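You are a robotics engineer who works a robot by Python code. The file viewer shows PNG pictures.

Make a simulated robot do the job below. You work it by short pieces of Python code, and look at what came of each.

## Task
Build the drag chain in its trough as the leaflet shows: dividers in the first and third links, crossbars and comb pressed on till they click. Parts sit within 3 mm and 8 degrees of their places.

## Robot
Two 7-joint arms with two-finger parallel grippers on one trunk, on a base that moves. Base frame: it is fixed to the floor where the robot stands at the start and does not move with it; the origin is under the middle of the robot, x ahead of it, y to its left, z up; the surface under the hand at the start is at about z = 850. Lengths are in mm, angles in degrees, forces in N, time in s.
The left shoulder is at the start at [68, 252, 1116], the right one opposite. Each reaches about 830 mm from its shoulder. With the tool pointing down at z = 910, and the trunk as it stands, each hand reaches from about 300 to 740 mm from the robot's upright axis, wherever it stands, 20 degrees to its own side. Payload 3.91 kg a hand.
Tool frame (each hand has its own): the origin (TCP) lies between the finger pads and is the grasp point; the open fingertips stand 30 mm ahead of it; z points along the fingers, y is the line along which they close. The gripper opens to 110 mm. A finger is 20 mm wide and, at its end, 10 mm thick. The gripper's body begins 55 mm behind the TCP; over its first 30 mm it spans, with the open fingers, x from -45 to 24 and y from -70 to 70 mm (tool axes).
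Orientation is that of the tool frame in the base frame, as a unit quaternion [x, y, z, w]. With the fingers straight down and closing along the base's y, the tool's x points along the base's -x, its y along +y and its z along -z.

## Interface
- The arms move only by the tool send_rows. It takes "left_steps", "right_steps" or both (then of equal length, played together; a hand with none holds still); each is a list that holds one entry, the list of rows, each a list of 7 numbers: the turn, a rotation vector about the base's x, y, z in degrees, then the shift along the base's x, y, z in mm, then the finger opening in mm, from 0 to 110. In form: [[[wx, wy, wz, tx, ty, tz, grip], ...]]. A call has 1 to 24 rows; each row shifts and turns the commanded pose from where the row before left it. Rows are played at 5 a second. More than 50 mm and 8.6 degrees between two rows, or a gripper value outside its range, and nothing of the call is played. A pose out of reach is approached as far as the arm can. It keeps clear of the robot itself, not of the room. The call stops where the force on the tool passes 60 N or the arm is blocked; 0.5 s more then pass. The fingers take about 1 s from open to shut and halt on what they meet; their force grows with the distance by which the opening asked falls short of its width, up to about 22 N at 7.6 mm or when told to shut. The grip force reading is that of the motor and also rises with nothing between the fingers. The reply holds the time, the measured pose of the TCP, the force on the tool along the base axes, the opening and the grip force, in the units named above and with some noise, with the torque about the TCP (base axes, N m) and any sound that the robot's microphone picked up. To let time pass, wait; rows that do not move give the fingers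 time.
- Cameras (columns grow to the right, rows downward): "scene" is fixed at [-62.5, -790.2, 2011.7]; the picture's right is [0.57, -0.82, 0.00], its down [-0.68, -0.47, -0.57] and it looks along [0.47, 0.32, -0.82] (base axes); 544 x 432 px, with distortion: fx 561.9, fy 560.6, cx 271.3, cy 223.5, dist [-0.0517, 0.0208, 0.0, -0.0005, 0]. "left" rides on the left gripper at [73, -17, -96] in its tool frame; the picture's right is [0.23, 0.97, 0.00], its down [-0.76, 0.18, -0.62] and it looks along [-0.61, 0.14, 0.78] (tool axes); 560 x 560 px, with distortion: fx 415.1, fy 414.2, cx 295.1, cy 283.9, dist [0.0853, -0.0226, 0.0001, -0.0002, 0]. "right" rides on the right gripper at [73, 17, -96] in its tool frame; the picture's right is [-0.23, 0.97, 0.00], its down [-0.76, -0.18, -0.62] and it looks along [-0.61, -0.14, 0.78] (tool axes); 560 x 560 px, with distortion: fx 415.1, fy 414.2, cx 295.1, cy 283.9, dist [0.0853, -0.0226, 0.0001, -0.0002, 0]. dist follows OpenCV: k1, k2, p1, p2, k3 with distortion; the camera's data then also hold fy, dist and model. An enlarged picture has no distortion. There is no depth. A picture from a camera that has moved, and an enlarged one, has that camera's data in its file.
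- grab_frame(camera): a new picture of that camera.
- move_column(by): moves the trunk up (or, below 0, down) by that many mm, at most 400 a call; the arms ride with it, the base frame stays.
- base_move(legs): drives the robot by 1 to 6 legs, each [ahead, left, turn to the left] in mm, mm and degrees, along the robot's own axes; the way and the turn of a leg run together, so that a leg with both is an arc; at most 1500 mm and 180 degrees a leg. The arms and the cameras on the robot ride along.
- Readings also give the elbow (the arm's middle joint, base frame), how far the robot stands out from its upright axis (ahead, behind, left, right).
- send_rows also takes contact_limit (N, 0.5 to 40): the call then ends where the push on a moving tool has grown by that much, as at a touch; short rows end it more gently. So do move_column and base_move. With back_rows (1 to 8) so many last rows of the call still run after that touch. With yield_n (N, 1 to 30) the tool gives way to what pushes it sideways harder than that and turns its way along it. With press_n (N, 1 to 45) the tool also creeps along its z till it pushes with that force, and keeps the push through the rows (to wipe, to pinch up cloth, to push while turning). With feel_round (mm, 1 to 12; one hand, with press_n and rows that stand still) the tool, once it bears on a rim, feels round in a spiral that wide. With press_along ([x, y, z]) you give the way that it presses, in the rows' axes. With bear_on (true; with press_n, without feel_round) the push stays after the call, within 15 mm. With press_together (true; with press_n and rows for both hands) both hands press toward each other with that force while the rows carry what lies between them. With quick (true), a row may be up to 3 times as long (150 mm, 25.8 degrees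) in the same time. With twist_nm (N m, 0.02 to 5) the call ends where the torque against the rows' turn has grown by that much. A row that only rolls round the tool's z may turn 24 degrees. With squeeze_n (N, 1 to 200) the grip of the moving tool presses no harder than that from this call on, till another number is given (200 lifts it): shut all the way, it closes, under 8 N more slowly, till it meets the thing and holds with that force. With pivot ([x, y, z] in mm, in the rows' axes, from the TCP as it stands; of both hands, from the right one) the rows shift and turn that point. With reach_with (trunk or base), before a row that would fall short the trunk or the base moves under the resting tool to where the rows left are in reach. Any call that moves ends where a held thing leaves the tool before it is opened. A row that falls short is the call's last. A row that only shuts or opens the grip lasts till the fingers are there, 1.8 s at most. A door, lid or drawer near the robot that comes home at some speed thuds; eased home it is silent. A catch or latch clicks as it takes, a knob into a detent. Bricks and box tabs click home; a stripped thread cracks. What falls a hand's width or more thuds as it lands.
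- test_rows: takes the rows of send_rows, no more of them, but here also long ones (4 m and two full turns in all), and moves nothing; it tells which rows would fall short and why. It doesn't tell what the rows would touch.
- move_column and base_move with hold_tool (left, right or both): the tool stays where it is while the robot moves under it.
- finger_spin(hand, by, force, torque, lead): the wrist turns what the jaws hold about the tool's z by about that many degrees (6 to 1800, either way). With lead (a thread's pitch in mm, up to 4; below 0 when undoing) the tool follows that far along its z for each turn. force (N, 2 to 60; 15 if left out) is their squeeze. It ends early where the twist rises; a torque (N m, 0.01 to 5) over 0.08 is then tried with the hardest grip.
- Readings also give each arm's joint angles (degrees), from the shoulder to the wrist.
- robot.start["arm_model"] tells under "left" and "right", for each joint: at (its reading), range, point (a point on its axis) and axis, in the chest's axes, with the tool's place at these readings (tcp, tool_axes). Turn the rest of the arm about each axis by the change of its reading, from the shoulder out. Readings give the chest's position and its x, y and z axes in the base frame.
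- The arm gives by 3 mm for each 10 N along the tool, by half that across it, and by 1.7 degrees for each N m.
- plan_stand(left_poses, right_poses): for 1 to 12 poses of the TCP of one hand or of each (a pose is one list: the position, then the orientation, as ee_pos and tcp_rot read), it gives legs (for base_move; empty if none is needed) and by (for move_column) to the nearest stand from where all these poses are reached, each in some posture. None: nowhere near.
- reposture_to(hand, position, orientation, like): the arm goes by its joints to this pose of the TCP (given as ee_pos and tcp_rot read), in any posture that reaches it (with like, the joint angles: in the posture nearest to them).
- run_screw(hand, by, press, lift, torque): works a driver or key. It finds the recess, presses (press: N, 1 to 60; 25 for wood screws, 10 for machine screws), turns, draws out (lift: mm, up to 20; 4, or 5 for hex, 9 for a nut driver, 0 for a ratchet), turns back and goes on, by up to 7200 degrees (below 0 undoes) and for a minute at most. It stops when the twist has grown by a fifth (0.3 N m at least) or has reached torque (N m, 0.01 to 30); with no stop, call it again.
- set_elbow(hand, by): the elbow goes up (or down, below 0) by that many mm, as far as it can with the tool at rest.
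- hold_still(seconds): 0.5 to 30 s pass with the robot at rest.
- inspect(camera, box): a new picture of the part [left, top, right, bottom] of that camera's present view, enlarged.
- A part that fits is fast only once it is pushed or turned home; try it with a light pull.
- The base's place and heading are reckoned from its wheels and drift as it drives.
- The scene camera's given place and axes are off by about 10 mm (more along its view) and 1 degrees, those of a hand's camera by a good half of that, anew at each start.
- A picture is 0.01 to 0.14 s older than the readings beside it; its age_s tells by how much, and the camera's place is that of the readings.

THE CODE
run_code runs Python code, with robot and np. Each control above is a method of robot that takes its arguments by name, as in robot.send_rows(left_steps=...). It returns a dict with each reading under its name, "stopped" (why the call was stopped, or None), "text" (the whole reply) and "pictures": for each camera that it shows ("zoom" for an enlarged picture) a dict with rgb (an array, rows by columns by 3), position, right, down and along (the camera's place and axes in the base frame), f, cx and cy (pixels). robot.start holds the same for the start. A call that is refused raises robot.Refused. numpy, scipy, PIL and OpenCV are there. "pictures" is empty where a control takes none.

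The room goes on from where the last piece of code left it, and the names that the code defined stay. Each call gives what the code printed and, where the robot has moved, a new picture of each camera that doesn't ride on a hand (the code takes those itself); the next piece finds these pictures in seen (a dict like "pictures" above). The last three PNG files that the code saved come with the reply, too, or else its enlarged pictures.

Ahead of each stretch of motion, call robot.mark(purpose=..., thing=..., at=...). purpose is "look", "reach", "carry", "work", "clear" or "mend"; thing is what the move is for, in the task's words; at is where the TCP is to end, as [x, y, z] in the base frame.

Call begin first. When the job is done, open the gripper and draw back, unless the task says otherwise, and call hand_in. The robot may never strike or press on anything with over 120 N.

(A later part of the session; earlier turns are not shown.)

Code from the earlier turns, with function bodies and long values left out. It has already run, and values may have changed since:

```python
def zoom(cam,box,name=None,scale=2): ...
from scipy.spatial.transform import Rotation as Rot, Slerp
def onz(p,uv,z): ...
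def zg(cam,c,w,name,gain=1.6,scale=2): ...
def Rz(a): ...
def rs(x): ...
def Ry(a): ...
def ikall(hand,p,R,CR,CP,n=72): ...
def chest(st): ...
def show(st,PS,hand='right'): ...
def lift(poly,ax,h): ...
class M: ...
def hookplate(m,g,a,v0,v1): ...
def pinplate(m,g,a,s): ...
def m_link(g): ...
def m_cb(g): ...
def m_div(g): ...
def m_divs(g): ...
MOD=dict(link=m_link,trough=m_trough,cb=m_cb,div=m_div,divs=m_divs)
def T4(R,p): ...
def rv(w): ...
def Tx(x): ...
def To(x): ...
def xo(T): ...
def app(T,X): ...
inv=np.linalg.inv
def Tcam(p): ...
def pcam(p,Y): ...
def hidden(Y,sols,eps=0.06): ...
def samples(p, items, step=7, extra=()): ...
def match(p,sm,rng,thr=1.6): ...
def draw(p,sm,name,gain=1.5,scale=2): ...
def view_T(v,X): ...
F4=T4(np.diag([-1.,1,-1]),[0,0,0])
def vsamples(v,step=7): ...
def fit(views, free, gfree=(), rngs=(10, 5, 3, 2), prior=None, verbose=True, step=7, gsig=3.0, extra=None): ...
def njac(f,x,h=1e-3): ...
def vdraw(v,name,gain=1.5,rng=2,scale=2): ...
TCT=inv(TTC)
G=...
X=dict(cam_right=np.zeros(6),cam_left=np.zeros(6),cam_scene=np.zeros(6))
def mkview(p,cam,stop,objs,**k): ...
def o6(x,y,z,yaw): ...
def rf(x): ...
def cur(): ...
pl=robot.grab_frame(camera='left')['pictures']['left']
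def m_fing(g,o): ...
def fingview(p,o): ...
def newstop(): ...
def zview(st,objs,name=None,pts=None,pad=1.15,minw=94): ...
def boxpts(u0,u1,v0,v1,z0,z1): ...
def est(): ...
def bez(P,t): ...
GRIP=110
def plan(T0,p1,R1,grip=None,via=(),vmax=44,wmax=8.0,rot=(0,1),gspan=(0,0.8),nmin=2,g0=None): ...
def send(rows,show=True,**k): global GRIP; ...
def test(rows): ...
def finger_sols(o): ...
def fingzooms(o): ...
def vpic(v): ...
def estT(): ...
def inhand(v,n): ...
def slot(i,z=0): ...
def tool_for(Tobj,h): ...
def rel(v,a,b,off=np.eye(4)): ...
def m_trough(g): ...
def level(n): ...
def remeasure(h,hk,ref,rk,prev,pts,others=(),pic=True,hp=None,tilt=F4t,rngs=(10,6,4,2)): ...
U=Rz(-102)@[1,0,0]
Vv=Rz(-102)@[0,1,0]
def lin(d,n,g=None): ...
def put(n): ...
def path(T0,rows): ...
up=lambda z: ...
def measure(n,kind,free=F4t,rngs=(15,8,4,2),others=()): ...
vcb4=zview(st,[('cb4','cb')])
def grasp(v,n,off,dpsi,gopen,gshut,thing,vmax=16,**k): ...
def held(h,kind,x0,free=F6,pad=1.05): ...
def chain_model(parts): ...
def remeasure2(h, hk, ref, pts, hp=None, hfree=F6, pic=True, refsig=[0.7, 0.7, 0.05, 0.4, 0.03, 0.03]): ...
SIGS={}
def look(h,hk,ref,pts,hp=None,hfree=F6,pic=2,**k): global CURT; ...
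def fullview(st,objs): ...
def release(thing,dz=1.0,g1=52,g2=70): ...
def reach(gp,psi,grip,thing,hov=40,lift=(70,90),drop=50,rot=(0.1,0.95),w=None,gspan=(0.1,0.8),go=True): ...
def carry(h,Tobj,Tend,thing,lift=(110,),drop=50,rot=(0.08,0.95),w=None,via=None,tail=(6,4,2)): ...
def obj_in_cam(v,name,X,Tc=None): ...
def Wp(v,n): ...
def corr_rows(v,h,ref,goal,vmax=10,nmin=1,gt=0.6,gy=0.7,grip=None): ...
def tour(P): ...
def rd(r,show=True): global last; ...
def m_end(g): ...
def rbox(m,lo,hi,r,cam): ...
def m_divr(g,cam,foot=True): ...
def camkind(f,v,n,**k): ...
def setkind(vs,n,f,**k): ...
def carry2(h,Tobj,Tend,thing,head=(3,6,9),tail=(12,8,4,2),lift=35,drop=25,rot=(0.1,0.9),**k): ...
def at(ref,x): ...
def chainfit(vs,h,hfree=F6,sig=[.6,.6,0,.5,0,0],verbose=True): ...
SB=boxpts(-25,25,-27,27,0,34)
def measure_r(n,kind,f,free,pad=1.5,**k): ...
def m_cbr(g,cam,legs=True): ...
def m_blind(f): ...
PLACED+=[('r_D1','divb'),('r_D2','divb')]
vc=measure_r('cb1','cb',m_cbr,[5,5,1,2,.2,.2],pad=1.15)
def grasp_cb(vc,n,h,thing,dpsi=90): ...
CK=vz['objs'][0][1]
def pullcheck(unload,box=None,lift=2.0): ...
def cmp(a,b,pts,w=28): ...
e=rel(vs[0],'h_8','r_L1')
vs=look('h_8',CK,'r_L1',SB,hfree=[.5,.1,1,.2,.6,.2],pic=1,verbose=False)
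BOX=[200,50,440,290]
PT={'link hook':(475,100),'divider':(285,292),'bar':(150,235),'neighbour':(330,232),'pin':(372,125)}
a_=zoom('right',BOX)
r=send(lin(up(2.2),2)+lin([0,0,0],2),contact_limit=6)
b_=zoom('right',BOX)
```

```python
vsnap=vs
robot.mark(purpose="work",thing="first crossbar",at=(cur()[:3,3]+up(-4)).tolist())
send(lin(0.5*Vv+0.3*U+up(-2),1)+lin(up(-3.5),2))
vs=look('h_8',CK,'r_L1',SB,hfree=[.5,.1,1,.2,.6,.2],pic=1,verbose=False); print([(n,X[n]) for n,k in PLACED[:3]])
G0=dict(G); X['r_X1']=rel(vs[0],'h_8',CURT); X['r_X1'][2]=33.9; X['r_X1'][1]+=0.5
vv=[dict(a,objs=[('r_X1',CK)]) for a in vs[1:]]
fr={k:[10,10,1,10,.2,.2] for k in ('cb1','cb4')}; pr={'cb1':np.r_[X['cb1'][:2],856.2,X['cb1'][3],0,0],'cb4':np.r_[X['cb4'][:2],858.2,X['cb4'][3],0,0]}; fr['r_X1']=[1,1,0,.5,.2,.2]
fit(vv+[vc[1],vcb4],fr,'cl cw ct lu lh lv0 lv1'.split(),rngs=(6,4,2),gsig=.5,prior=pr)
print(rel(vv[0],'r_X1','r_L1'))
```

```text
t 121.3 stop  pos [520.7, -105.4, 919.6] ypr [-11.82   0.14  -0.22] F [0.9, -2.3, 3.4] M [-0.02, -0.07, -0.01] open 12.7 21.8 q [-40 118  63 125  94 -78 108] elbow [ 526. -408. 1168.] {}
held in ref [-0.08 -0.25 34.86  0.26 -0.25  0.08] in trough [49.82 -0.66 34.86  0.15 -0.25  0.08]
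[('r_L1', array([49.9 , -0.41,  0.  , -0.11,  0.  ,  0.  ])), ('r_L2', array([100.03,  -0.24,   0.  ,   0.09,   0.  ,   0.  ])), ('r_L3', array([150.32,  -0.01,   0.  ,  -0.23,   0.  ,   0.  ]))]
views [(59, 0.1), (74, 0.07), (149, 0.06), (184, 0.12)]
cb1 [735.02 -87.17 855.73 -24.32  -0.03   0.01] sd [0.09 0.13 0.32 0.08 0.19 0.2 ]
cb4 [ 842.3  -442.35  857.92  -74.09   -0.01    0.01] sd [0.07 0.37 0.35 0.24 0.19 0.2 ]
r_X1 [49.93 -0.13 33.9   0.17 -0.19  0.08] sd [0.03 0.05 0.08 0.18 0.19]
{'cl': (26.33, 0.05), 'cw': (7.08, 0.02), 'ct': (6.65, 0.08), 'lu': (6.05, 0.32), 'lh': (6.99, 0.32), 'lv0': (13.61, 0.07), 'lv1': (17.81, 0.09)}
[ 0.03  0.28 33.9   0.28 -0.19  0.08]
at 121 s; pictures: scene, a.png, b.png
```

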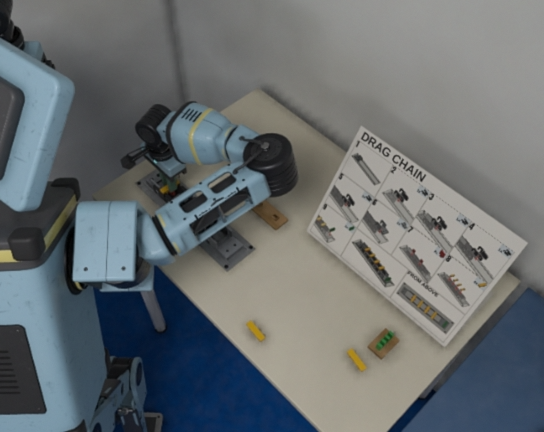

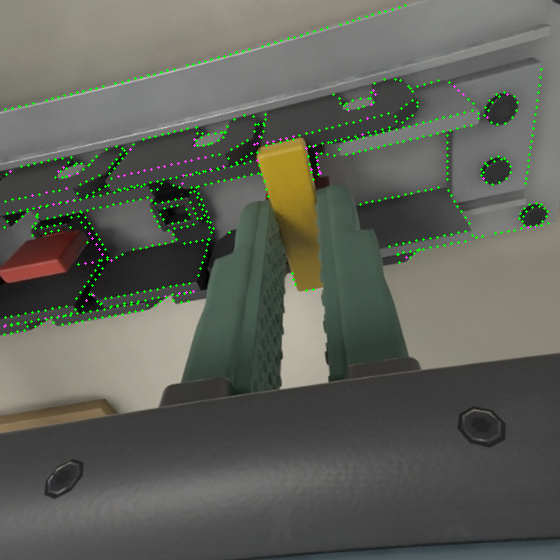

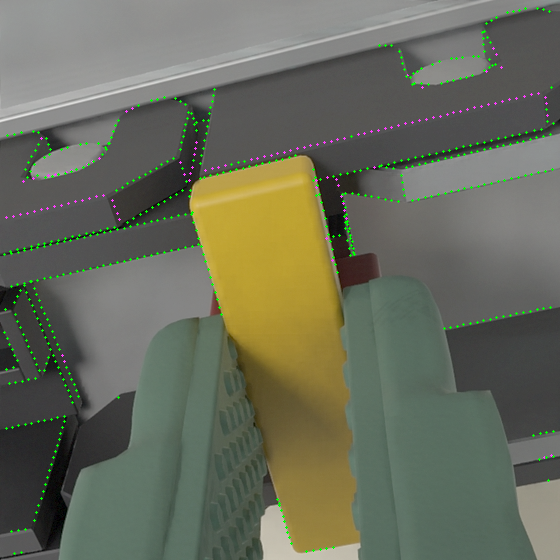

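```python
MOD['cbb']=m_blind(m_cb); PLACED.append(('r_X1','cbb')); SIGS['r_X1']=[0]*6
X['cb4']=o6(842.3,-442.5,857,-74.1); TILT=-28
def tilted(n): return To(np.r_[X[n][:4],0,0])@T4(Ry(TILT),[-7.75,0,31.4])@F4
Tg=tilted('cb4'); Tp=Tg@T4(np.eye(3),[0,0,-40]); print(Tg[:3,3],Tp[:3,3])
CR=np.array(last['chest axes']).T; CP=np.array(last['chest position'])
edge=np.linspace([624.9,-448,850],[767.4,-478.3,1119],30); top=np.linspace(edge[-1],edge[-1]+200*U,20); LF=np.vstack([edge+s*U for s in (0,30,60,100,150)])
for T in (Tg,Tp):
    Q,m,E=ikall('right',T[:3,3],T[:3,:3],CR,CP); Wr=T[:3,3]-190*T[:3,2]; print('wrist',Wr)
    for q,mm,e in zip(Q,m,E):
        if mm>3 and q[1]>90: 
            A=np.linspace(e,Wr,30); print('  ',q.round(0),round(mm),e.round(0),'axis to leaflet',round(np.linalg.norm(A[:,None]-LF[None],axis=2).min()))
body=app(Tg,boxpts(-45,24,-60,60,-110,-55)); ab=body@Rz(-12.2); print('body a max',ab[:,0].max(),'b min',ab[:,1].min(),'z min',body[:,2].min(),'cam',app(Tg,[73,17,-96]))
print('wall',(onz(pl,[(192,213),(428,90),(557,22)],0)@Rz(-12.2)),(onz(pl,[(122,125),(192,213)],0)@Rz(-12.2)))
T0=estT(); rows=plan(T0,Tp[:3,3],Tp[:3,:3],68,via=[T0[:3,3]+up(60),T0[:3,3]+up(60),app(Tp,[0,0,-70])],rot=(0.08,0.8),gspan=(0.1,0.8),g0=28); path(T0,rows)
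Tpl=at('r_L2',[0,0,34,0,0,0])@T4(Rz(180),[0,0,0])@T4(Ry(TILT),[-7.75,0,31.4])@F4
w=np.degrees(Rot.from_matrix(Tpl[:3,:3]@Tg[:3,:3].T).as_rotvec()); print(w)
test(rows+lin(Tg[:3,3]-Tp[:3,3],1)+lin(Tp[:3,3]-Tg[:3,3]+up(20),1)+[[*w.tolist(),*(Tpl[:3,3]-Tp[:3,3]).tolist(),0]]+lin(up(-20),1))
```

```text
[ 840.18 -435.05  888.4 ] [ 835.03 -416.99  923.72]
wrist [ 815.74 -349.26 1056.16]
   [-38. 142. -20.  51. 152. -50.  85.] 5 [ 543. -310. 1196.] axis to leaflet 133
   [-37. 140. -16.  51. 146. -51.  88.] 7 [ 542. -319. 1196.] axis to leaflet 132
   [-36. 138. -12.  51. 140. -53.  90.] 9 [ 541. -329. 1195.] axis to leaflet 130
   [-36. 136.  -8.  51. 134. -54.  92.] 11 [ 540. -339. 1194.] axis to leaflet 128
   [-35. 134.  -3.  51. 129. -56.  94.] 13 [ 539. -348. 1192.] axis to leaflet 125
   [-35. 132.   1.  51. 123. -58.  96.] 15 [ 537. -357. 1189.] axis to leaflet 123
   [-35. 130.   6.  51. 118. -60.  97.] 17 [ 536. -366. 1185.] axis to leaflet 121
   [-36. 128.  11.  51. 113. -62.  98.] 19 [ 535. -374. 1181.] axis to leaflet 118
   [-37. 126.  16.  51. 108. -64.  99.] 21 [ 533. -383. 1176.] axis to leaflet 116
   [-38. 124.  21.  51. 104. -66. 100.] 23 [ 532. -390. 1170.] axis to leaflet 114
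   [-39. 122.  27.  51.  99. -68. 100.] 25 [ 530. -397. 1163.] axis to leaflet 111
   [-41. 120.  33.  51.  94. -70. 101.] 25 [ 529. -404. 1156.] axis to leaflet 109
   [-44. 119.  40.  51.  90. -73. 101.] 22 [ 527. -409. 1148.] axis to leaflet 107
   [-47. 117.  47.  51.  85. -75. 101.] 19 [ 526. -414. 1140.] axis to leaflet 105
   [-51. 116.  55.  51.  81. -77. 100.] 15 [ 525. -419. 1131.] axis to leaflet 103
   [-55. 115.  64.  51.  77. -79. 100.] 11 [ 523. -422. 1122.] axis to leaflet 101
   [-60. 114.  72.  51.  72. -82.  99.] 6 [ 522. -425. 1113.] axis to leaflet 100
wrist [ 810.6  -331.2  1091.48]
   [-30. 142. -17.  56. 143. -54.  90.] 5 [ 534. -316. 1227.] axis to leaflet 148
   [-29. 140. -13.  56. 137. -55.  93.] 7 [ 533. -326. 1225.] axis to leaflet 147
   [-29. 138.  -9.  56. 131. -57.  95.] 9 [ 532. -337. 1223.] axis to leaflet 145
   [-28. 136.  -5.  56. 126. -59.  96.] 11 [ 531. -347. 1220.] axis to leaflet 143
   [-28. 133.  -0.  56. 121. -61.  98.] 14 [ 530. -357. 1217.] axis to leaflet 141
   [-28. 131.   4.  56. 116. -63.  99.] 16 [ 529. -367. 1212.] axis to leaflet 139
   [-29. 129.   9.  56. 111. -65. 100.] 18 [ 528. -376. 1206.] axis to leaflet 136
   [-30. 127.  14.  56. 106. -68. 101.] 20 [ 527. -385. 1200.] axis to leaflet 134
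   [-31. 124.  20.  56. 102. -70. 102.] 23 [ 526. -393. 1193.] axis to leaflet 132
   [-32. 122.  25.  56.  97. -73. 102.] 25 [ 525. -400. 1185.] axis to leaflet 129
   [-34. 120.  32.  56.  93. -75. 103.] 27 [ 524. -407. 1177.] axis to leaflet 127
   [-37. 119.  38.  56.  89. -77. 103.] 28 [ 523. -413. 1168.] axis to leaflet 125
   [-40. 117.  46.  56.  84. -80. 102.] 26 [ 522. -418. 1159.] axis to leaflet 123
   [-44. 115.  54.  56.  80. -82. 102.] 22 [ 522. -423. 1149.] axis to leaflet 121
   [-49. 114.  62.  56.  76. -85. 102.] 17 [ 521. -426. 1139.] axis to leaflet 119
   [-54. 113.  71.  56.  71. -87. 101.] 12 [ 520. -429. 1128.] axis to leaflet 117
   [-59. 113.  81.  56.  67. -89. 100.] 7 [ 520. -430. 1118.] axis to leaflet 116
body a max 972.6184787550022 b min -288.20377620128284 z min 925.6948001003796 cam [ 826.52 -325.06  938.89]
wall [[ 977.93  579.1     0.  ]
 [ 136.62  590.18    0.  ]
 [-195.3   597.62    0.  ]] [[976.47 242.74   0.  ]
 [977.93 579.1    0.  ]]
[[522, -106, 935, -12, 28], [535, -118, 959, -13, 28], [562, -143, 969, -20, 32], [590, -170, 973, -27, 37], [618, -196, 974, -34, 42], [646, -222, 974, -40, 46], [674, -249, 972, -47, 51], [701, -275, 970, -54, 55], [729, -302, 967, -61, 60], [756, -329, 963, -67, 64], [783, -356, 957, -73, 68], [811, -386, 947, -73, 68], [829, -408, 935, -73, 68], [835, -417, 924, -73, 68]]
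[ -0.     0.   152.11]
18 every row is in reach
at 121 s; pictures: scene
```

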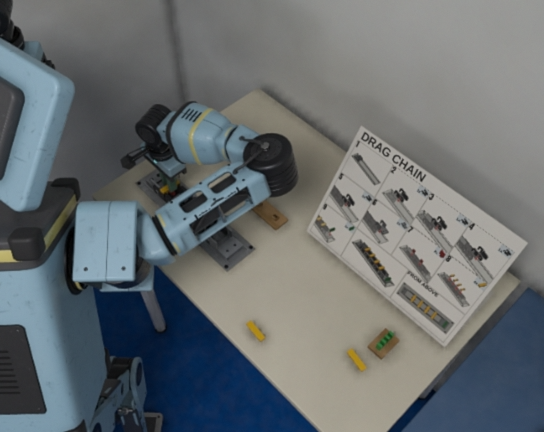

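```python
release("first crossbar",1.2,13,28)
T0=estT(); rows=plan(T0,Tp[:3,3],Tp[:3,:3],68,via=[T0[:3,3]+up(50),T0[:3,3]+up(50),app(Tp,[0,0,-70])],rot=(0.08,0.8),gspan=(0.1,0.8))
robot.mark(purpose="reach",thing="second crossbar",at=Tg[:3,3].tolist())
send(rows); print(xo(Tp@F4))
```

```text
t 122.0 stop  pos [520.4, -105.2, 919.6] ypr [-11.93   0.11   0.01] F [1.0, -0.4, -0.7] M [0.0, 0.0, 0.03] open 27.9 0.0 q [-40 118  63 125  94 -78 108] elbow [ 526. -408. 1168.] {}
t 125.2 stop  pos [836.0, -417.8, 921.6] ypr [-74.35   0.01 -27.58] F [1.0, 0.0, -0.6] M [0.02, 0.0, -0.03] open 68.3 0.1 q [-45 115  54  55  80 -82 102] elbow [ 523. -422. 1145.] {}
[ 835.03 -416.99  923.72  -74.1    -0.    -28.  ]
at 125 s; pictures: scene
```

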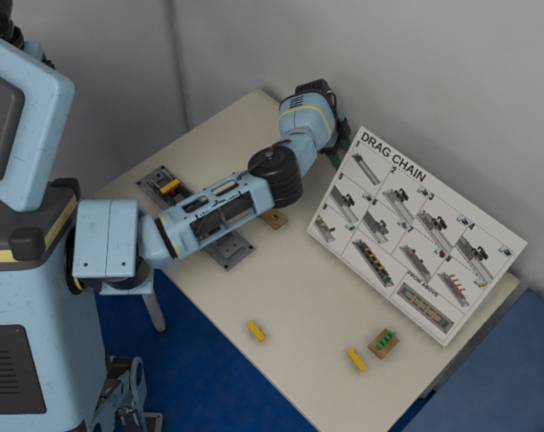

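```python
vc=measure_r('cb4','cb',m_cbr,[5,5,1,2,.2,.2],pad=1.15)
zg('scene',(190,205),110,'c.png',1.8);
```

```text
views [(191, 0.13)]
cb4 [ 841.29 -442.87  856.34  -74.07    0.01   -0.03] sd [0.05 0.19 0.16 0.24 0.18 0.18]
in hand frame [ -8.12  -1.52 -70.64   0.29  -0.03  27.66]
at 125 s; pictures: a.png, b.png, c.png
```

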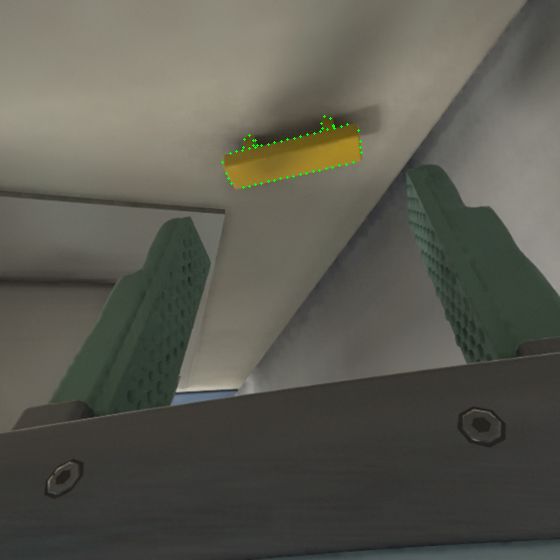

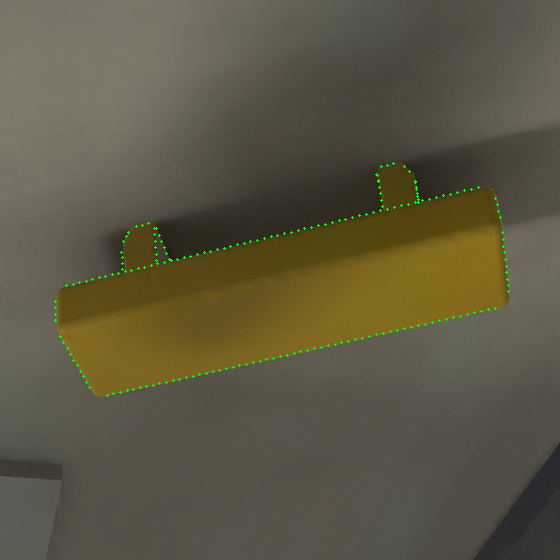

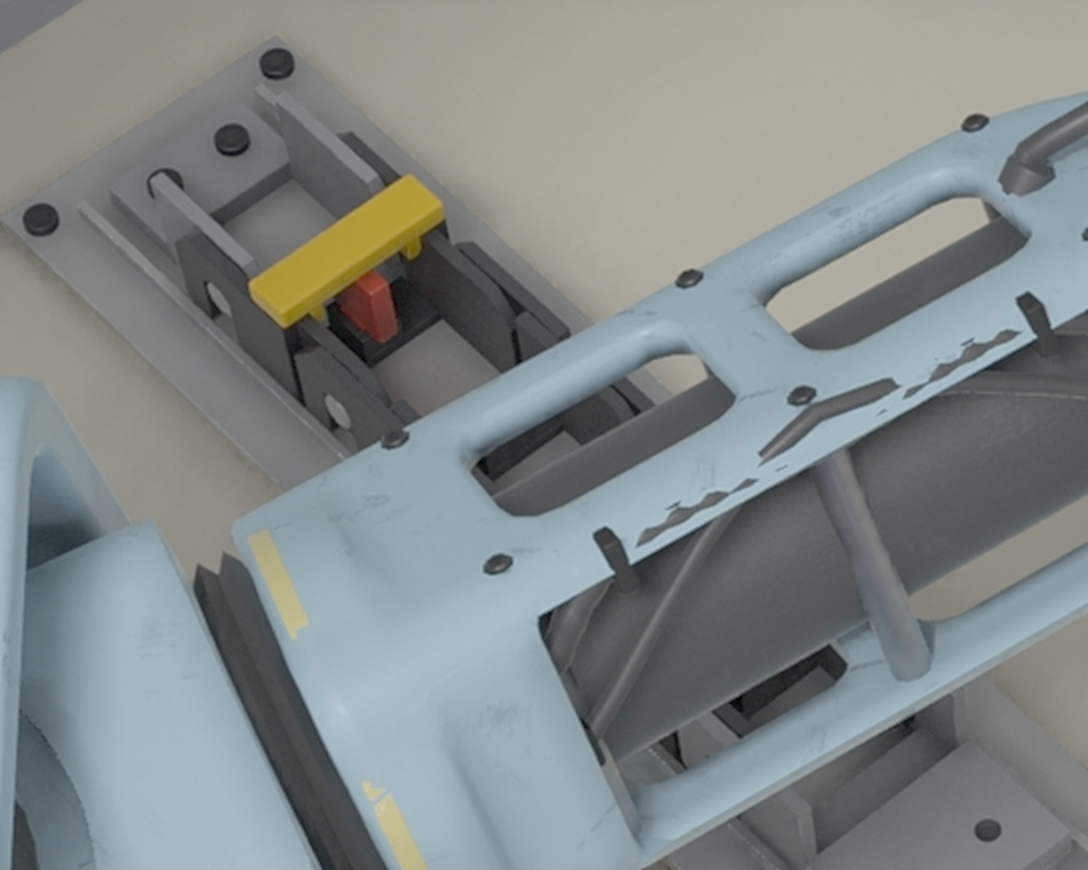

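```python
Tg=tilted('cb4'); Tt=vc[0]['Tn']@TCT; Tg[2,3]-=0.3
robot.mark(purpose="reach",thing="second crossbar",at=Tg[:3,3].tolist())
w=np.degrees(Rot.from_matrix(Tg[:3,:3]@Tt[:3,:3].T).as_rotvec())*0.6
send(plan(Tt,Tg[:3,3],w,62,vmax=12,gspan=(0.3,1)),contact_limit=4)
vc2=measure_r('cb4','cb',m_cbr,[5,5,1,2,.2,.2],pad=1.15)
print('low finger corner in bar frame',app(inv(To(X['cb4']))@vc2[0]['Tn']@TCT,[10,0,30]))
```

```text
t 127.3 stop  pos [839.6, -435.0, 886.7] ypr [-74.26   0.13 -27.77] F [0.4, 0.0, -0.3] M [-0.03, -0.02, 0.01] open 62.0 0.1 q [-50 116  54  51  82 -77 100] elbow [ 523. -418. 1129.] {}
views [(195, 0.37)]
cb4 [ 840.18 -442.73  857.42  -74.1     0.04   -0.11] sd [0.04 0.17 0.12 0.28 0.17 0.18]
in hand frame [ -8.36  -0.33 -30.41   0.2    0.15  27.63]
low finger corner in bar frame [-1.65  0.34 -0.4 ]
at 127 s; pictures: scene, a.png, b.png
```

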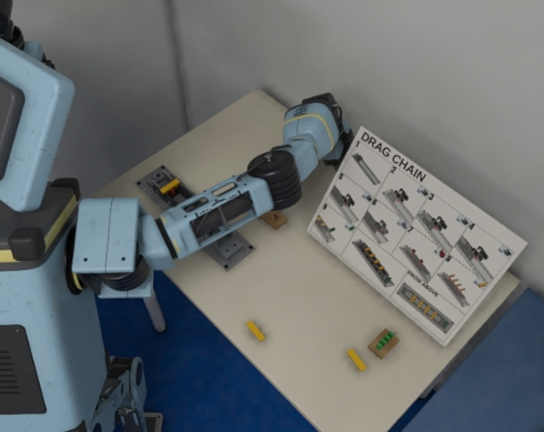

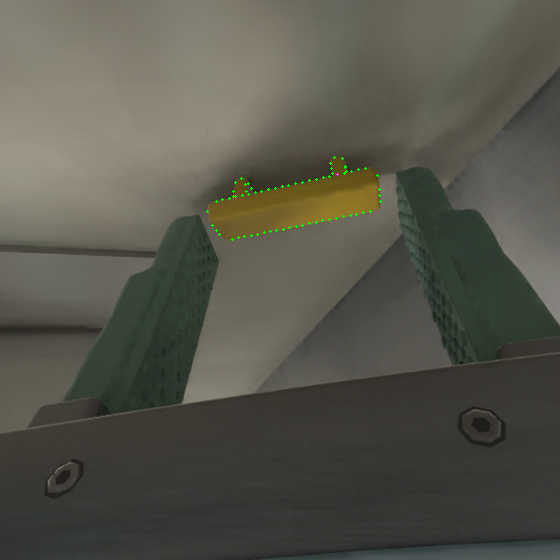

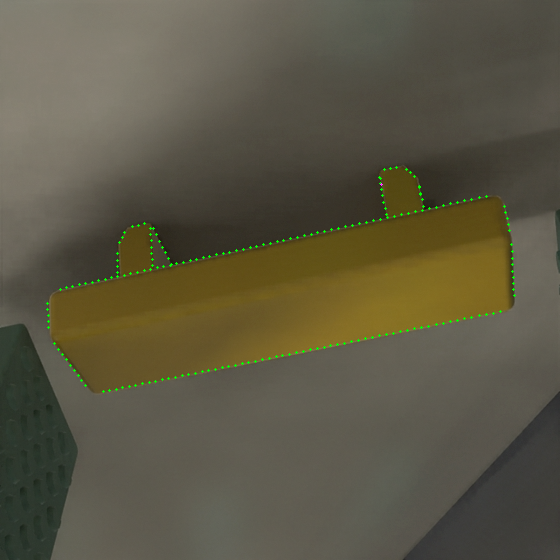

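```python
X['h_9']=inhand(vc2[1],'cb4'); CK2=vc2[1]['objs'][0][1]
send(lin([0,0,0],1,40))
st=newstop(); vz=zview(st,[('h_9',CK2)],pad=1.3); fit([vz],{'h_9':[1,1,1,1,1,1]},rngs=(12,6,3,2)); vdraw(vz,'a.png',1.3,scale=1)
Tpl=tool_for(at('r_L2',[0,0,46,180,0,0]),'h_9'); Te=tool_for(at('r_L2',[0,0,34,180,0,0]),'h_9'); T0=estT(); p=Tpl[:3,3]+up(10)
rows=plan(T0,p,Tpl[:3,:3],via=[app(T0,[0,0,-90]),app(T0,[0,0,-110])+[-20,60,0],p+up(25)],rot=(0.27,0.98),wmax=10.5)+[[0,0,0,0,0,-t,GRIP] for t in (5,3,2)]; path(T0,rows)
test(rows+lin(up(-12),1))
T=T0.copy()
for r_ in rows:
    T=T4(rv(r_[:3])@T[:3,:3],T[:3,3]+r_[3:6]); pts=app(T,np.vstack([boxpts(-45,24,-60,60,-110,-55),boxpts(50,98,-8,42,-120,-72),boxpts(-55,55,-55,55,-245,-135)])); ab=pts@Rz(-12.2)
    print(round(ab[:,0].max()),round(ab[:,1].min()),round(pts[:,2].min()),app(T,[0,0,-190]).round(0),end=' | ')
```

```text
t 127.8 stop  pos [839.7, -434.9, 886.7] ypr [-74.26   0.13 -27.77] F [-0.8, 0.4, 0.8] M [-0.01, 0.02, 0.02] open 51.7 22.8 q [-50 116  54  51  82 -77 100] elbow [ 523. -418. 1129.] {'right_mean force': [-0.01, -0.02, 0.0]}
views [(154, 0.31)]
h_9 [ -8.31  -0.11 -30.2    0.2    0.08  27.17] sd [0.2  0.06 0.37 0.43 0.58 0.47]
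[[837, -428, 901, -74, 40], [828, -408, 926, -74, 40], [808, -378, 947, -74, 40], [782, -351, 958, -73, 40], [766, -336, 962, -63, 40], [750, -322, 964, -52, 40], [733, -308, 966, -42, 40], [715, -295, 967, -32, 40], [698, -282, 967, -22, 40], [680, -269, 967, -12, 40], [662, -256, 967, -2, 40], [644, -244, 966, 8, 40], [625, -232, 965, 18, 40], [607, -220, 963, 28, 40], [588, -208, 961, 38, 40], [570, -197, 959, 48, 40], [551, -185, 956, 58, 40], [532, -174, 952, 68, 40], [518, -166, 948, 76, 40], [509, -161, 940, 78, 40], [509, -161, 935, 78, 40], [509, -161, 932, 78, 40], [509, -161, 930, 78, 40]]
24 every row is in reach
968 -282 920 [ 813. -342. 1070.] | 956 -264 944 [ 804. -323. 1094.] | 929 -240 965 [ 784. -293. 1115.] | 898 -220 976 [ 756. -267. 1126.] | 875 -216 980 [ 726. -258. 1130.] | 851 -211 982 [ 696. -252. 1132.] | 824 -205 984 [ 668. -248. 1134.] | 796 -198 985 [ 641. -247. 1135.] | 766 -189 986 [ 616. -248. 1136.] | 736 -179 986 [ 594. -250. 1136.] | 726 -192 985 [ 574. -252. 1135.] | 715 -209 985 [ 557. -255. 1135.] | 703 -223 984 [ 542. -258. 1134.] | 689 -233 982 [ 530. -261. 1132.] | 674 -238 980 [ 519. -262. 1130.] | 658 -239 978 [ 511. -261. 1128.] | 639 -235 975 [ 505. -259. 1125.] | 619 -226 971 [ 500. -255. 1121.] | 602 -215 967 [ 497. -250. 1117.] | 592 -211 960 [ 491. -246. 1109.] | 592 -211 955 [ 491. -246. 1104.] | 592 -211 952 [ 491. -246. 1101.] | 592 -211 950 [ 491. -246. 1099.] |
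at 128 s; pictures: scene, a.png
```

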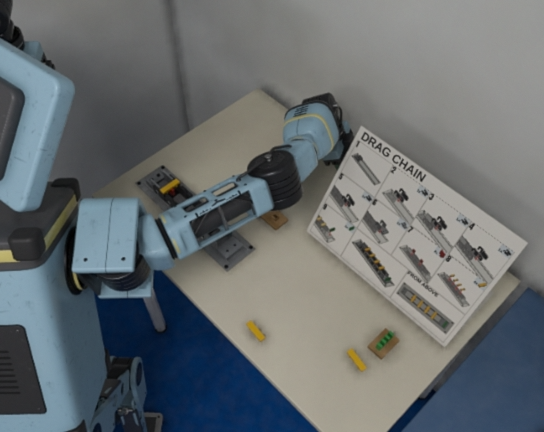

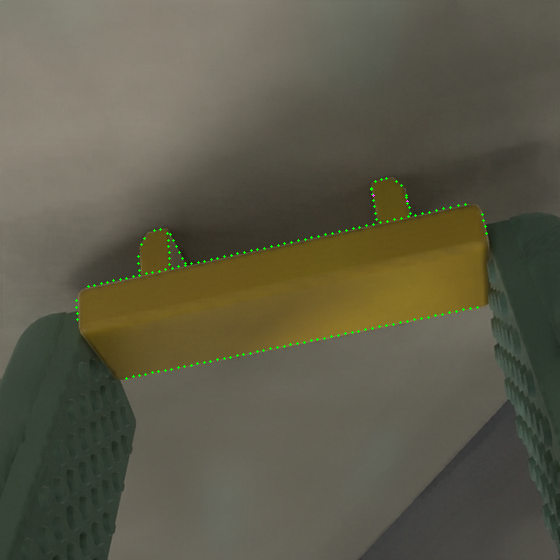

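```python
robot.mark(purpose="carry",thing="second crossbar",at=Te[:3,3].tolist())
send(rows,quick=True); print(xo(Tpl@F4))
```

```text
t 132.7 stop  pos [509.9, -160.6, 929.8] ypr [ 77.96   0.01 -27.4 ] F [-0.2, 0.0, -0.1] M [0.0, 0.02, 0.02] open 51.7 22.3 q [-27  86  53 140  84 -63   6] elbow [ 423. -546. 1101.] {}
[ 509.38 -161.19  930.47   77.81    0.01  -27.17]
at 133 s; pictures: scene
```

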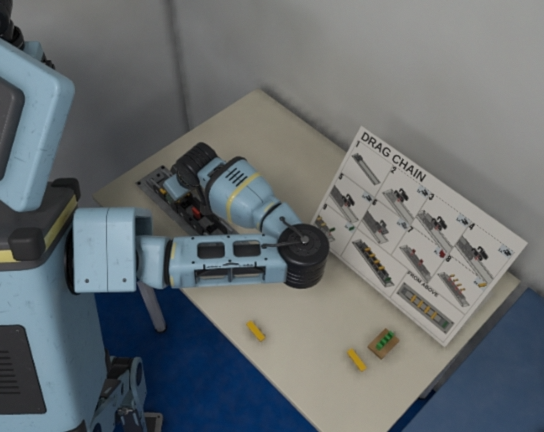

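```python
vs=look('h_9',CK2,'r_L2',boxpts(-20,20,-30,30,0,50),hfree=[.4,.2,.4,.4,.3,.5],pic=2)
```

```text
views [(572, 0.32), (1023, 0.31), (901, 0.33)]
Ts61 [ 532.49  -55.98  853.77 -102.1     0.1    -0.03] sd [0.07 0.21 0.08 0.05 0.05 0.04]
r_L1 [49.57 -0.45  0.    0.01  0.    0.  ] sd [0.19 0.05 0.08]
r_L2 [99.87 -0.18  0.    0.2   0.    0.  ] sd [0.22 0.08 0.07]
r_L3 [150.47   0.27   0.    -0.04   0.     0.  ] sd [0.24 0.12 0.1 ]
r_L4 [200.76  -0.46   0.    -0.02   0.     0.  ] sd [0.6 0.6 0.5]
r_E [251.75  -0.44   0.     0.06   0.     0.  ] sd [0.6 0.6 0.5]
r_D1 [50.48 -0.29 12.6  -0.19  0.    0.  ] sd []
r_D2 [150.91   0.32  12.6    0.02   0.     0.  ] sd []
r_X1 [49.93 -0.13 33.9   0.17 -0.19  0.08] sd []
h_9 [ -8.47  -0.11 -30.05   0.27   0.15  27.  ] sd [0.1  0.03 0.19 0.18 0.23 0.25]
held in ref [   0.38   -0.4    46.91 -179.97    0.01   -0.49] in trough [ 100.25   -0.58   46.91 -179.76    0.01   -0.49]
at 133 s; pictures: a.png, b.png
```

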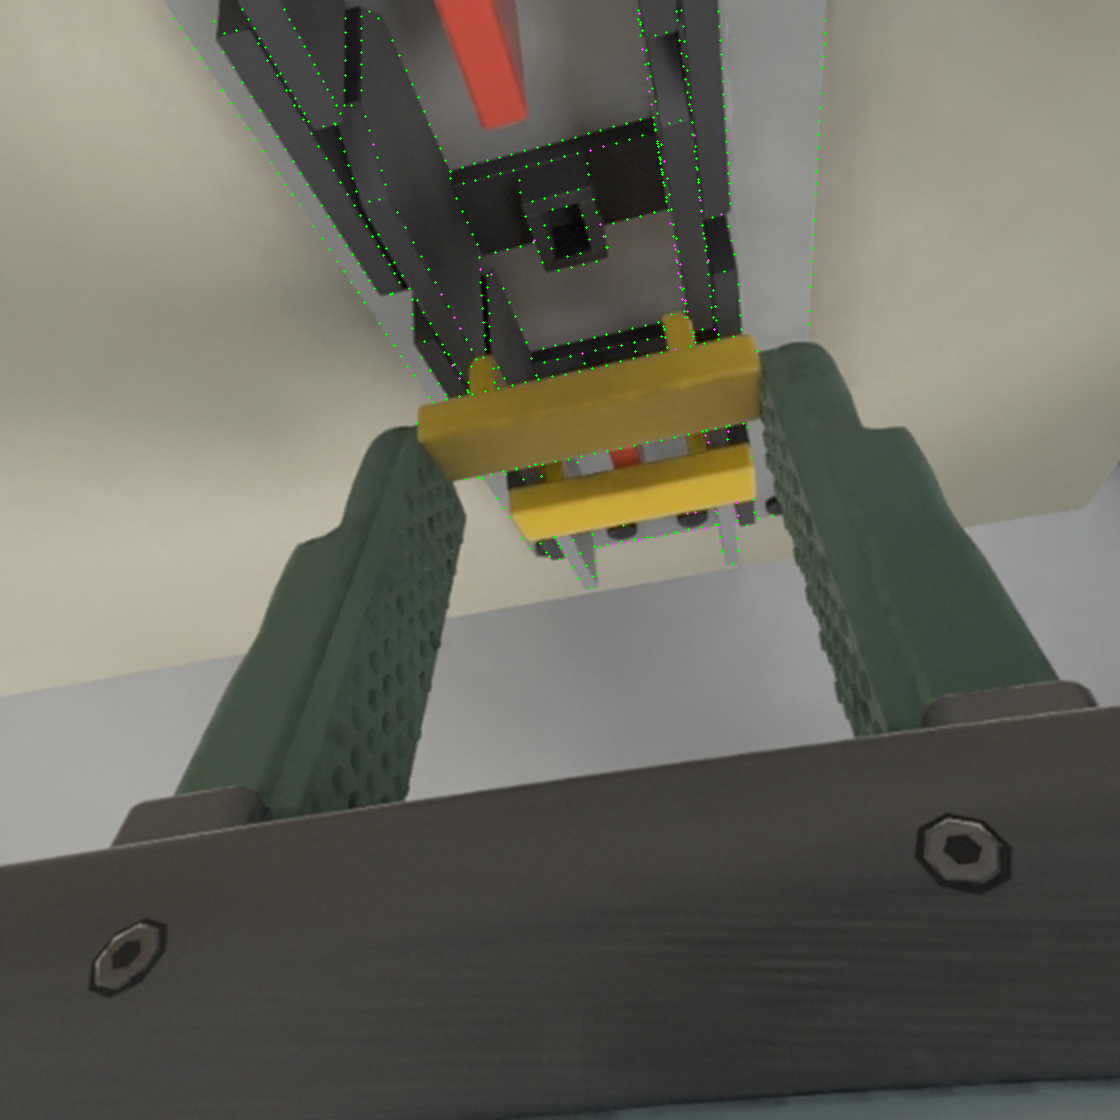

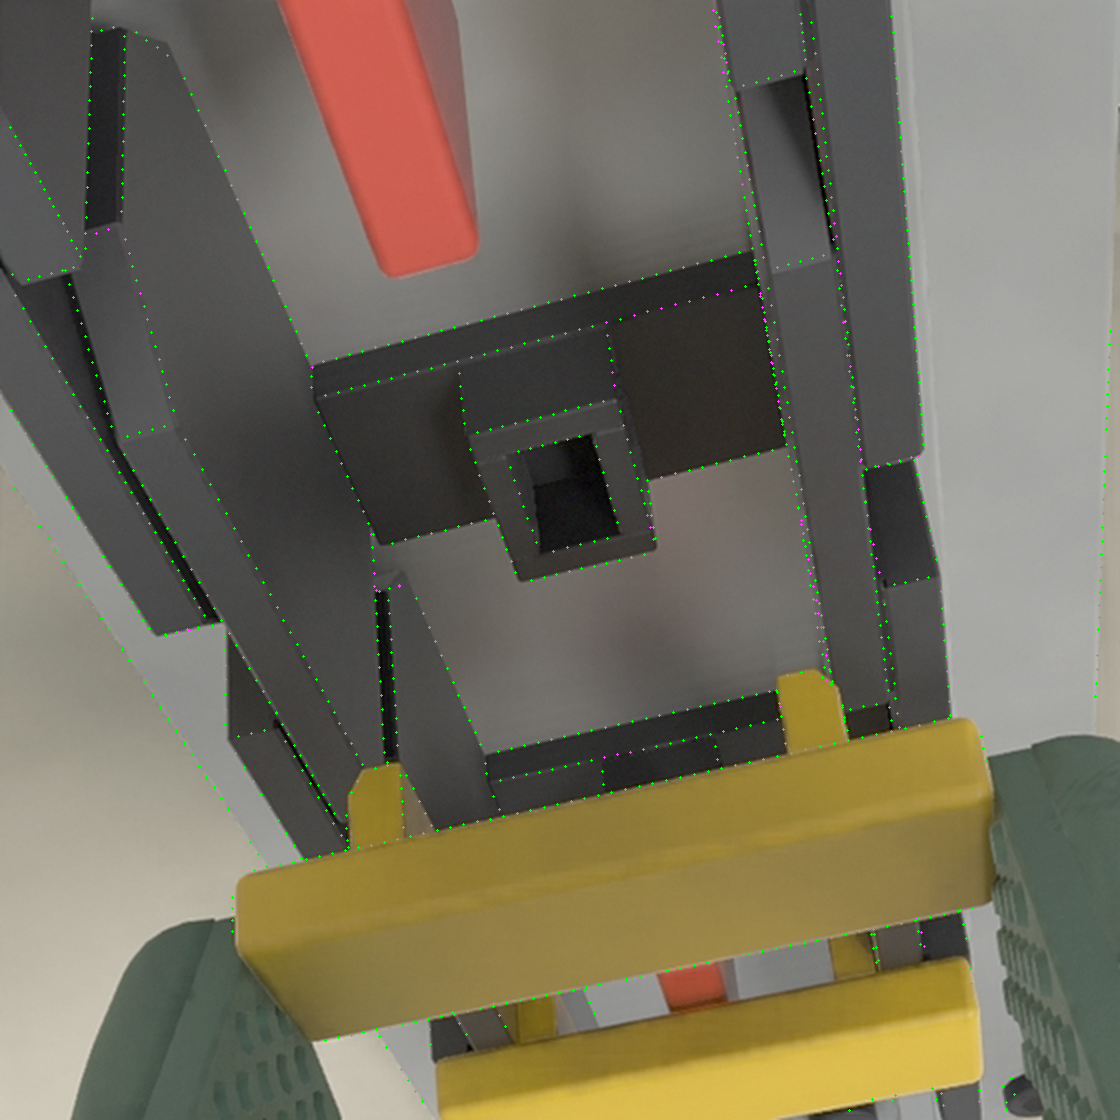

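```python
XB=boxpts(-20,20,-30,30,0,50)
send(lin(-0.3*U+0.4*Vv+up(-4.5),2)+lin(up(-6.5),3),contact_limit=4)
vs=look('h_9',CK2,'r_L2',XB,hfree=[.3,.1,.3,.2,.2,.5],pic=1,verbose=False)
e=rel(vs[0],'h_9','r_L2')
if abs(e[0])<1.2 and e[2]<37.5:
    robot.mark(purpose="work",thing="second crossbar",at=(cur()[:3,3]+up(34-e[2])).tolist())
    r=send(lin(-0.8*e[0]*U+up(34.3-e[2]),1)+lin(up(-7),5)+lin([0,0,0],1),contact_limit=30)
    vs=look('h_9',CK2,'r_L2',XB,hfree=[.5,.1,.7,.2,.4,1.5],pic=2,verbose=False); print(X['h_9'])
```

```text
t 134.1 stop  pos [509.9, -161.7, 918.9] ypr [ 77.96  -0.06 -27.49] F [-0.2, -0.6, -0.3] M [0.03, 0.0, -0.01] open 51.7 21.7 q [-28  86  52 140  82 -61   6] elbow [ 423. -546. 1101.] {}
held in ref [ -0.03  -0.14  35.47 179.98   0.02  -0.47] in trough [  99.59   -0.3    35.47 -179.76    0.02   -0.47]
t 135.7 stop  pos [509.1, -161.0, 918.7] ypr [ 78.13  -0.09 -27.65] F [-2.2, -4.2, 17.7] M [-0.04, 0.13, -0.01] open 51.7 21.7 q [-28  86  51 140  82 -60   5] elbow [ 423. -546. 1101.] {}
held in ref [   0.     -0.19   34.79 -179.97   -0.12   -0.79] in trough [  99.57   -0.34   34.79 -179.71   -0.12   -0.79]
[ -8.36  -0.06 -30.19   0.27   0.09  27.11]
at 136 s; pictures: scene, a.png, b.png
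```

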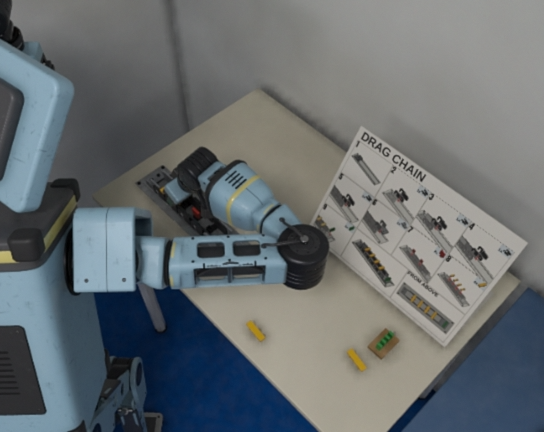

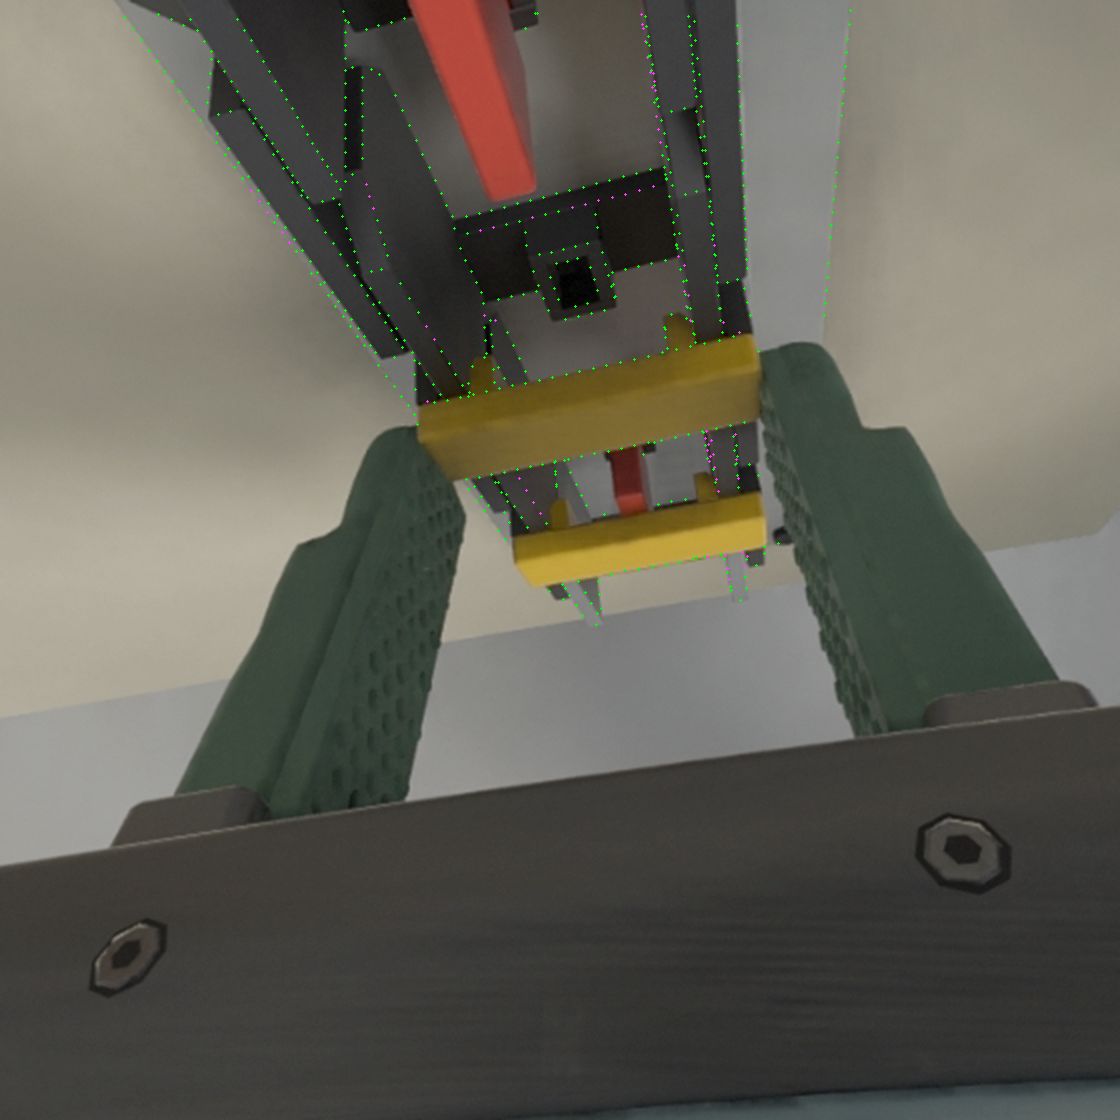

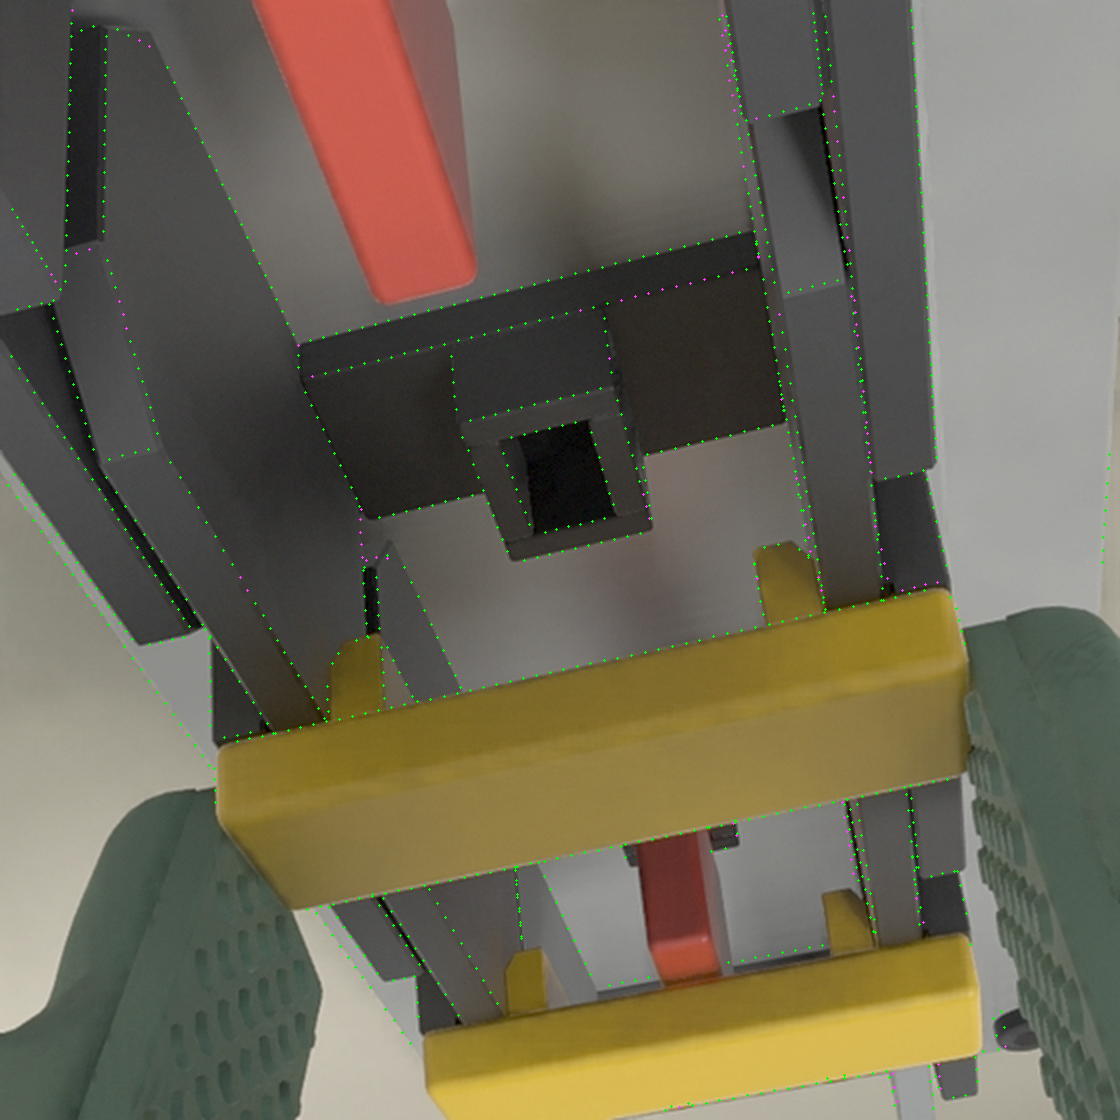

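```python
print('low corner in link frame',app(inv(Wp(vs[0],'r_L2'))@vs[0]['Tn']@TCT,[10,0,30]))
robot.mark(purpose="mend",thing="second crossbar",at=(cur()[:3,3]+up(1.2)).tolist())
send(lin(up(6),2)+lin(up(0.5),1,52)+lin([0,0,0],1,58)+lin(up(1.4),1,58))
X['h_9']=X['h_9']+[-0.9,0,-1.8,0,0,0]
st=newstop(); vz=zview(st,[('h_9',CK2)],pad=1.3); fit([vz],{'h_9':[2,1,2,1,1,1]},rngs=(15,8,4,2))
vs=look('h_9',CK2,'r_L2',XB,hfree=[.5,.3,.7,.4,.4,1],pic=1,verbose=False)
print('low corner in link frame',app(inv(Wp(vs[0],'r_L2'))@vs[0]['Tn']@TCT,[10,0,30]))
```

```text
low corner in link frame [ 1.54 -0.25 34.19]
t 137.2 stop  pos [509.4, -159.9, 919.8] ypr [ 77.96  -0.15 -27.42] F [-0.2, 0.1, 0.2] M [-0.04, 0.05, -0.01] open 58.2 0.1 q [-28  86  51 140  82 -61   6] elbow [ 425. -545. 1100.] {}
views [(171, 0.28)]
h_9 [ -8.53   0.56 -29.92   0.11   0.18  26.73] sd [0.14 0.05 0.25 0.4  0.54 0.43]
held in ref [ -0.34  -0.11  35.21 179.93  -0.01  -0.77] in trough [  99.25   -0.38   35.21 -179.88   -0.01   -0.77]
low corner in link frame [ 0.92  0.45 34.45]
at 137 s; pictures: scene, a.png, b.png
```

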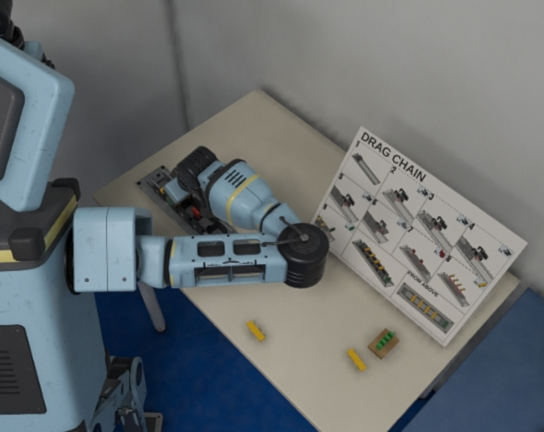

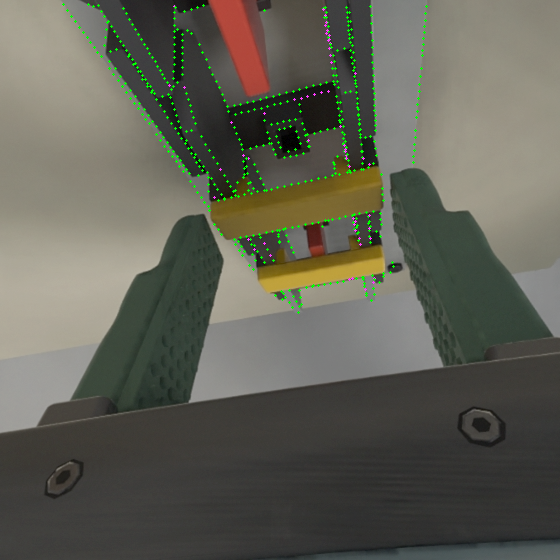

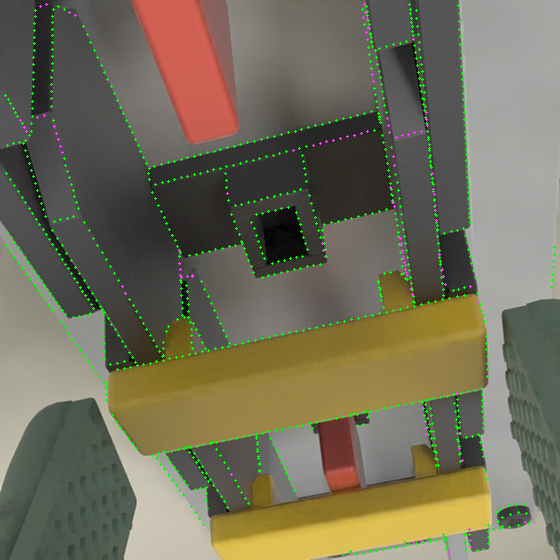

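```python
send(lin(up(1.8)+0.7*U-0.4*Vv,2,58))
X['h_9']=X['h_9']+[-0.3,-0.4,-1.8,0,0,0]
st=newstop(); vz=zview(st,[('h_9',CK2)],pad=1.3); fit([vz],{'h_9':[2,1,2,1,1,1]},rngs=(15,8,4,2))
c=app(inv(To(X['h_9']))@F4,[10,0,30]); print('corner in bar frame',c)
if 0.3<c[2]<2.2:
    send(lin([0,0,0],1,40))
    robot.mark(purpose="work",thing="second crossbar",at=(cur()[:3,3]+up(-1.3)).tolist())
    r=send(lin(up(-1.5),1)+lin(up(-8.5),5)+lin([0,0,0],1),contact_limit=30)
    vs=look('h_9',CK2,'r_L2',XB,hfree=[.5,.3,.7,.3,.4,1.5],pic=1,verbose=False); print(X['h_9'])
    print('low corner in link frame',app(inv(Wp(vs[0],'r_L2'))@vs[0]['Tn']@TCT,[10,0,30]))
```

```text
t 137.9 stop  pos [507.6, -160.6, 920.6] ypr [ 77.96  -0.15 -27.42] F [0.2, -0.5, 0.1] M [-0.03, 0.02, -0.02] open 58.2 0.0 q [-28  86  52 140  82 -61   6] elbow [ 423. -546. 1098.] {}
views [(167, 0.27)]
h_9 [ -8.67  -0.07 -32.38   0.08   0.13  26.69] sd [0.15 0.05 0.27 0.4  0.55 0.43]
corner in bar frame [-2.26  0.08  1.53]
t 138.5 stop  pos [507.6, -160.6, 920.7] ypr [ 77.96  -0.15 -27.42] F [0.4, -0.2, 0.0] M [0.01, -0.01, 0.0] open 51.7 21.7 q [-28  86  52 140  82 -61   6] elbow [ 423. -546. 1098.] {'right_mean force': [0.25, -0.3, -0.1]}
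t 140.1 stop  pos [508.5, -160.5, 920.5] ypr [ 78.04  -0.45 -27.94] F [0.2, -3.2, 21.4] M [0.07, 0.06, 0.03] open 51.7 21.8 q [-28  85  51 140  81 -61   5] elbow [ 421. -546. 1098.] {'heard': 'snap'}
held in ref [ -0.4    0.04  34.04 179.85  -0.25  -0.7 ] in trough [  99.73   -0.46   34.04 -179.96   -0.25   -0.7 ]
[ -8.85  -0.05 -32.06  -0.     0.15  27.42]
low corner in link frame [ 1.58 -0.03 35.31]
at 140 s; pictures: scene, a.png, b.png
```

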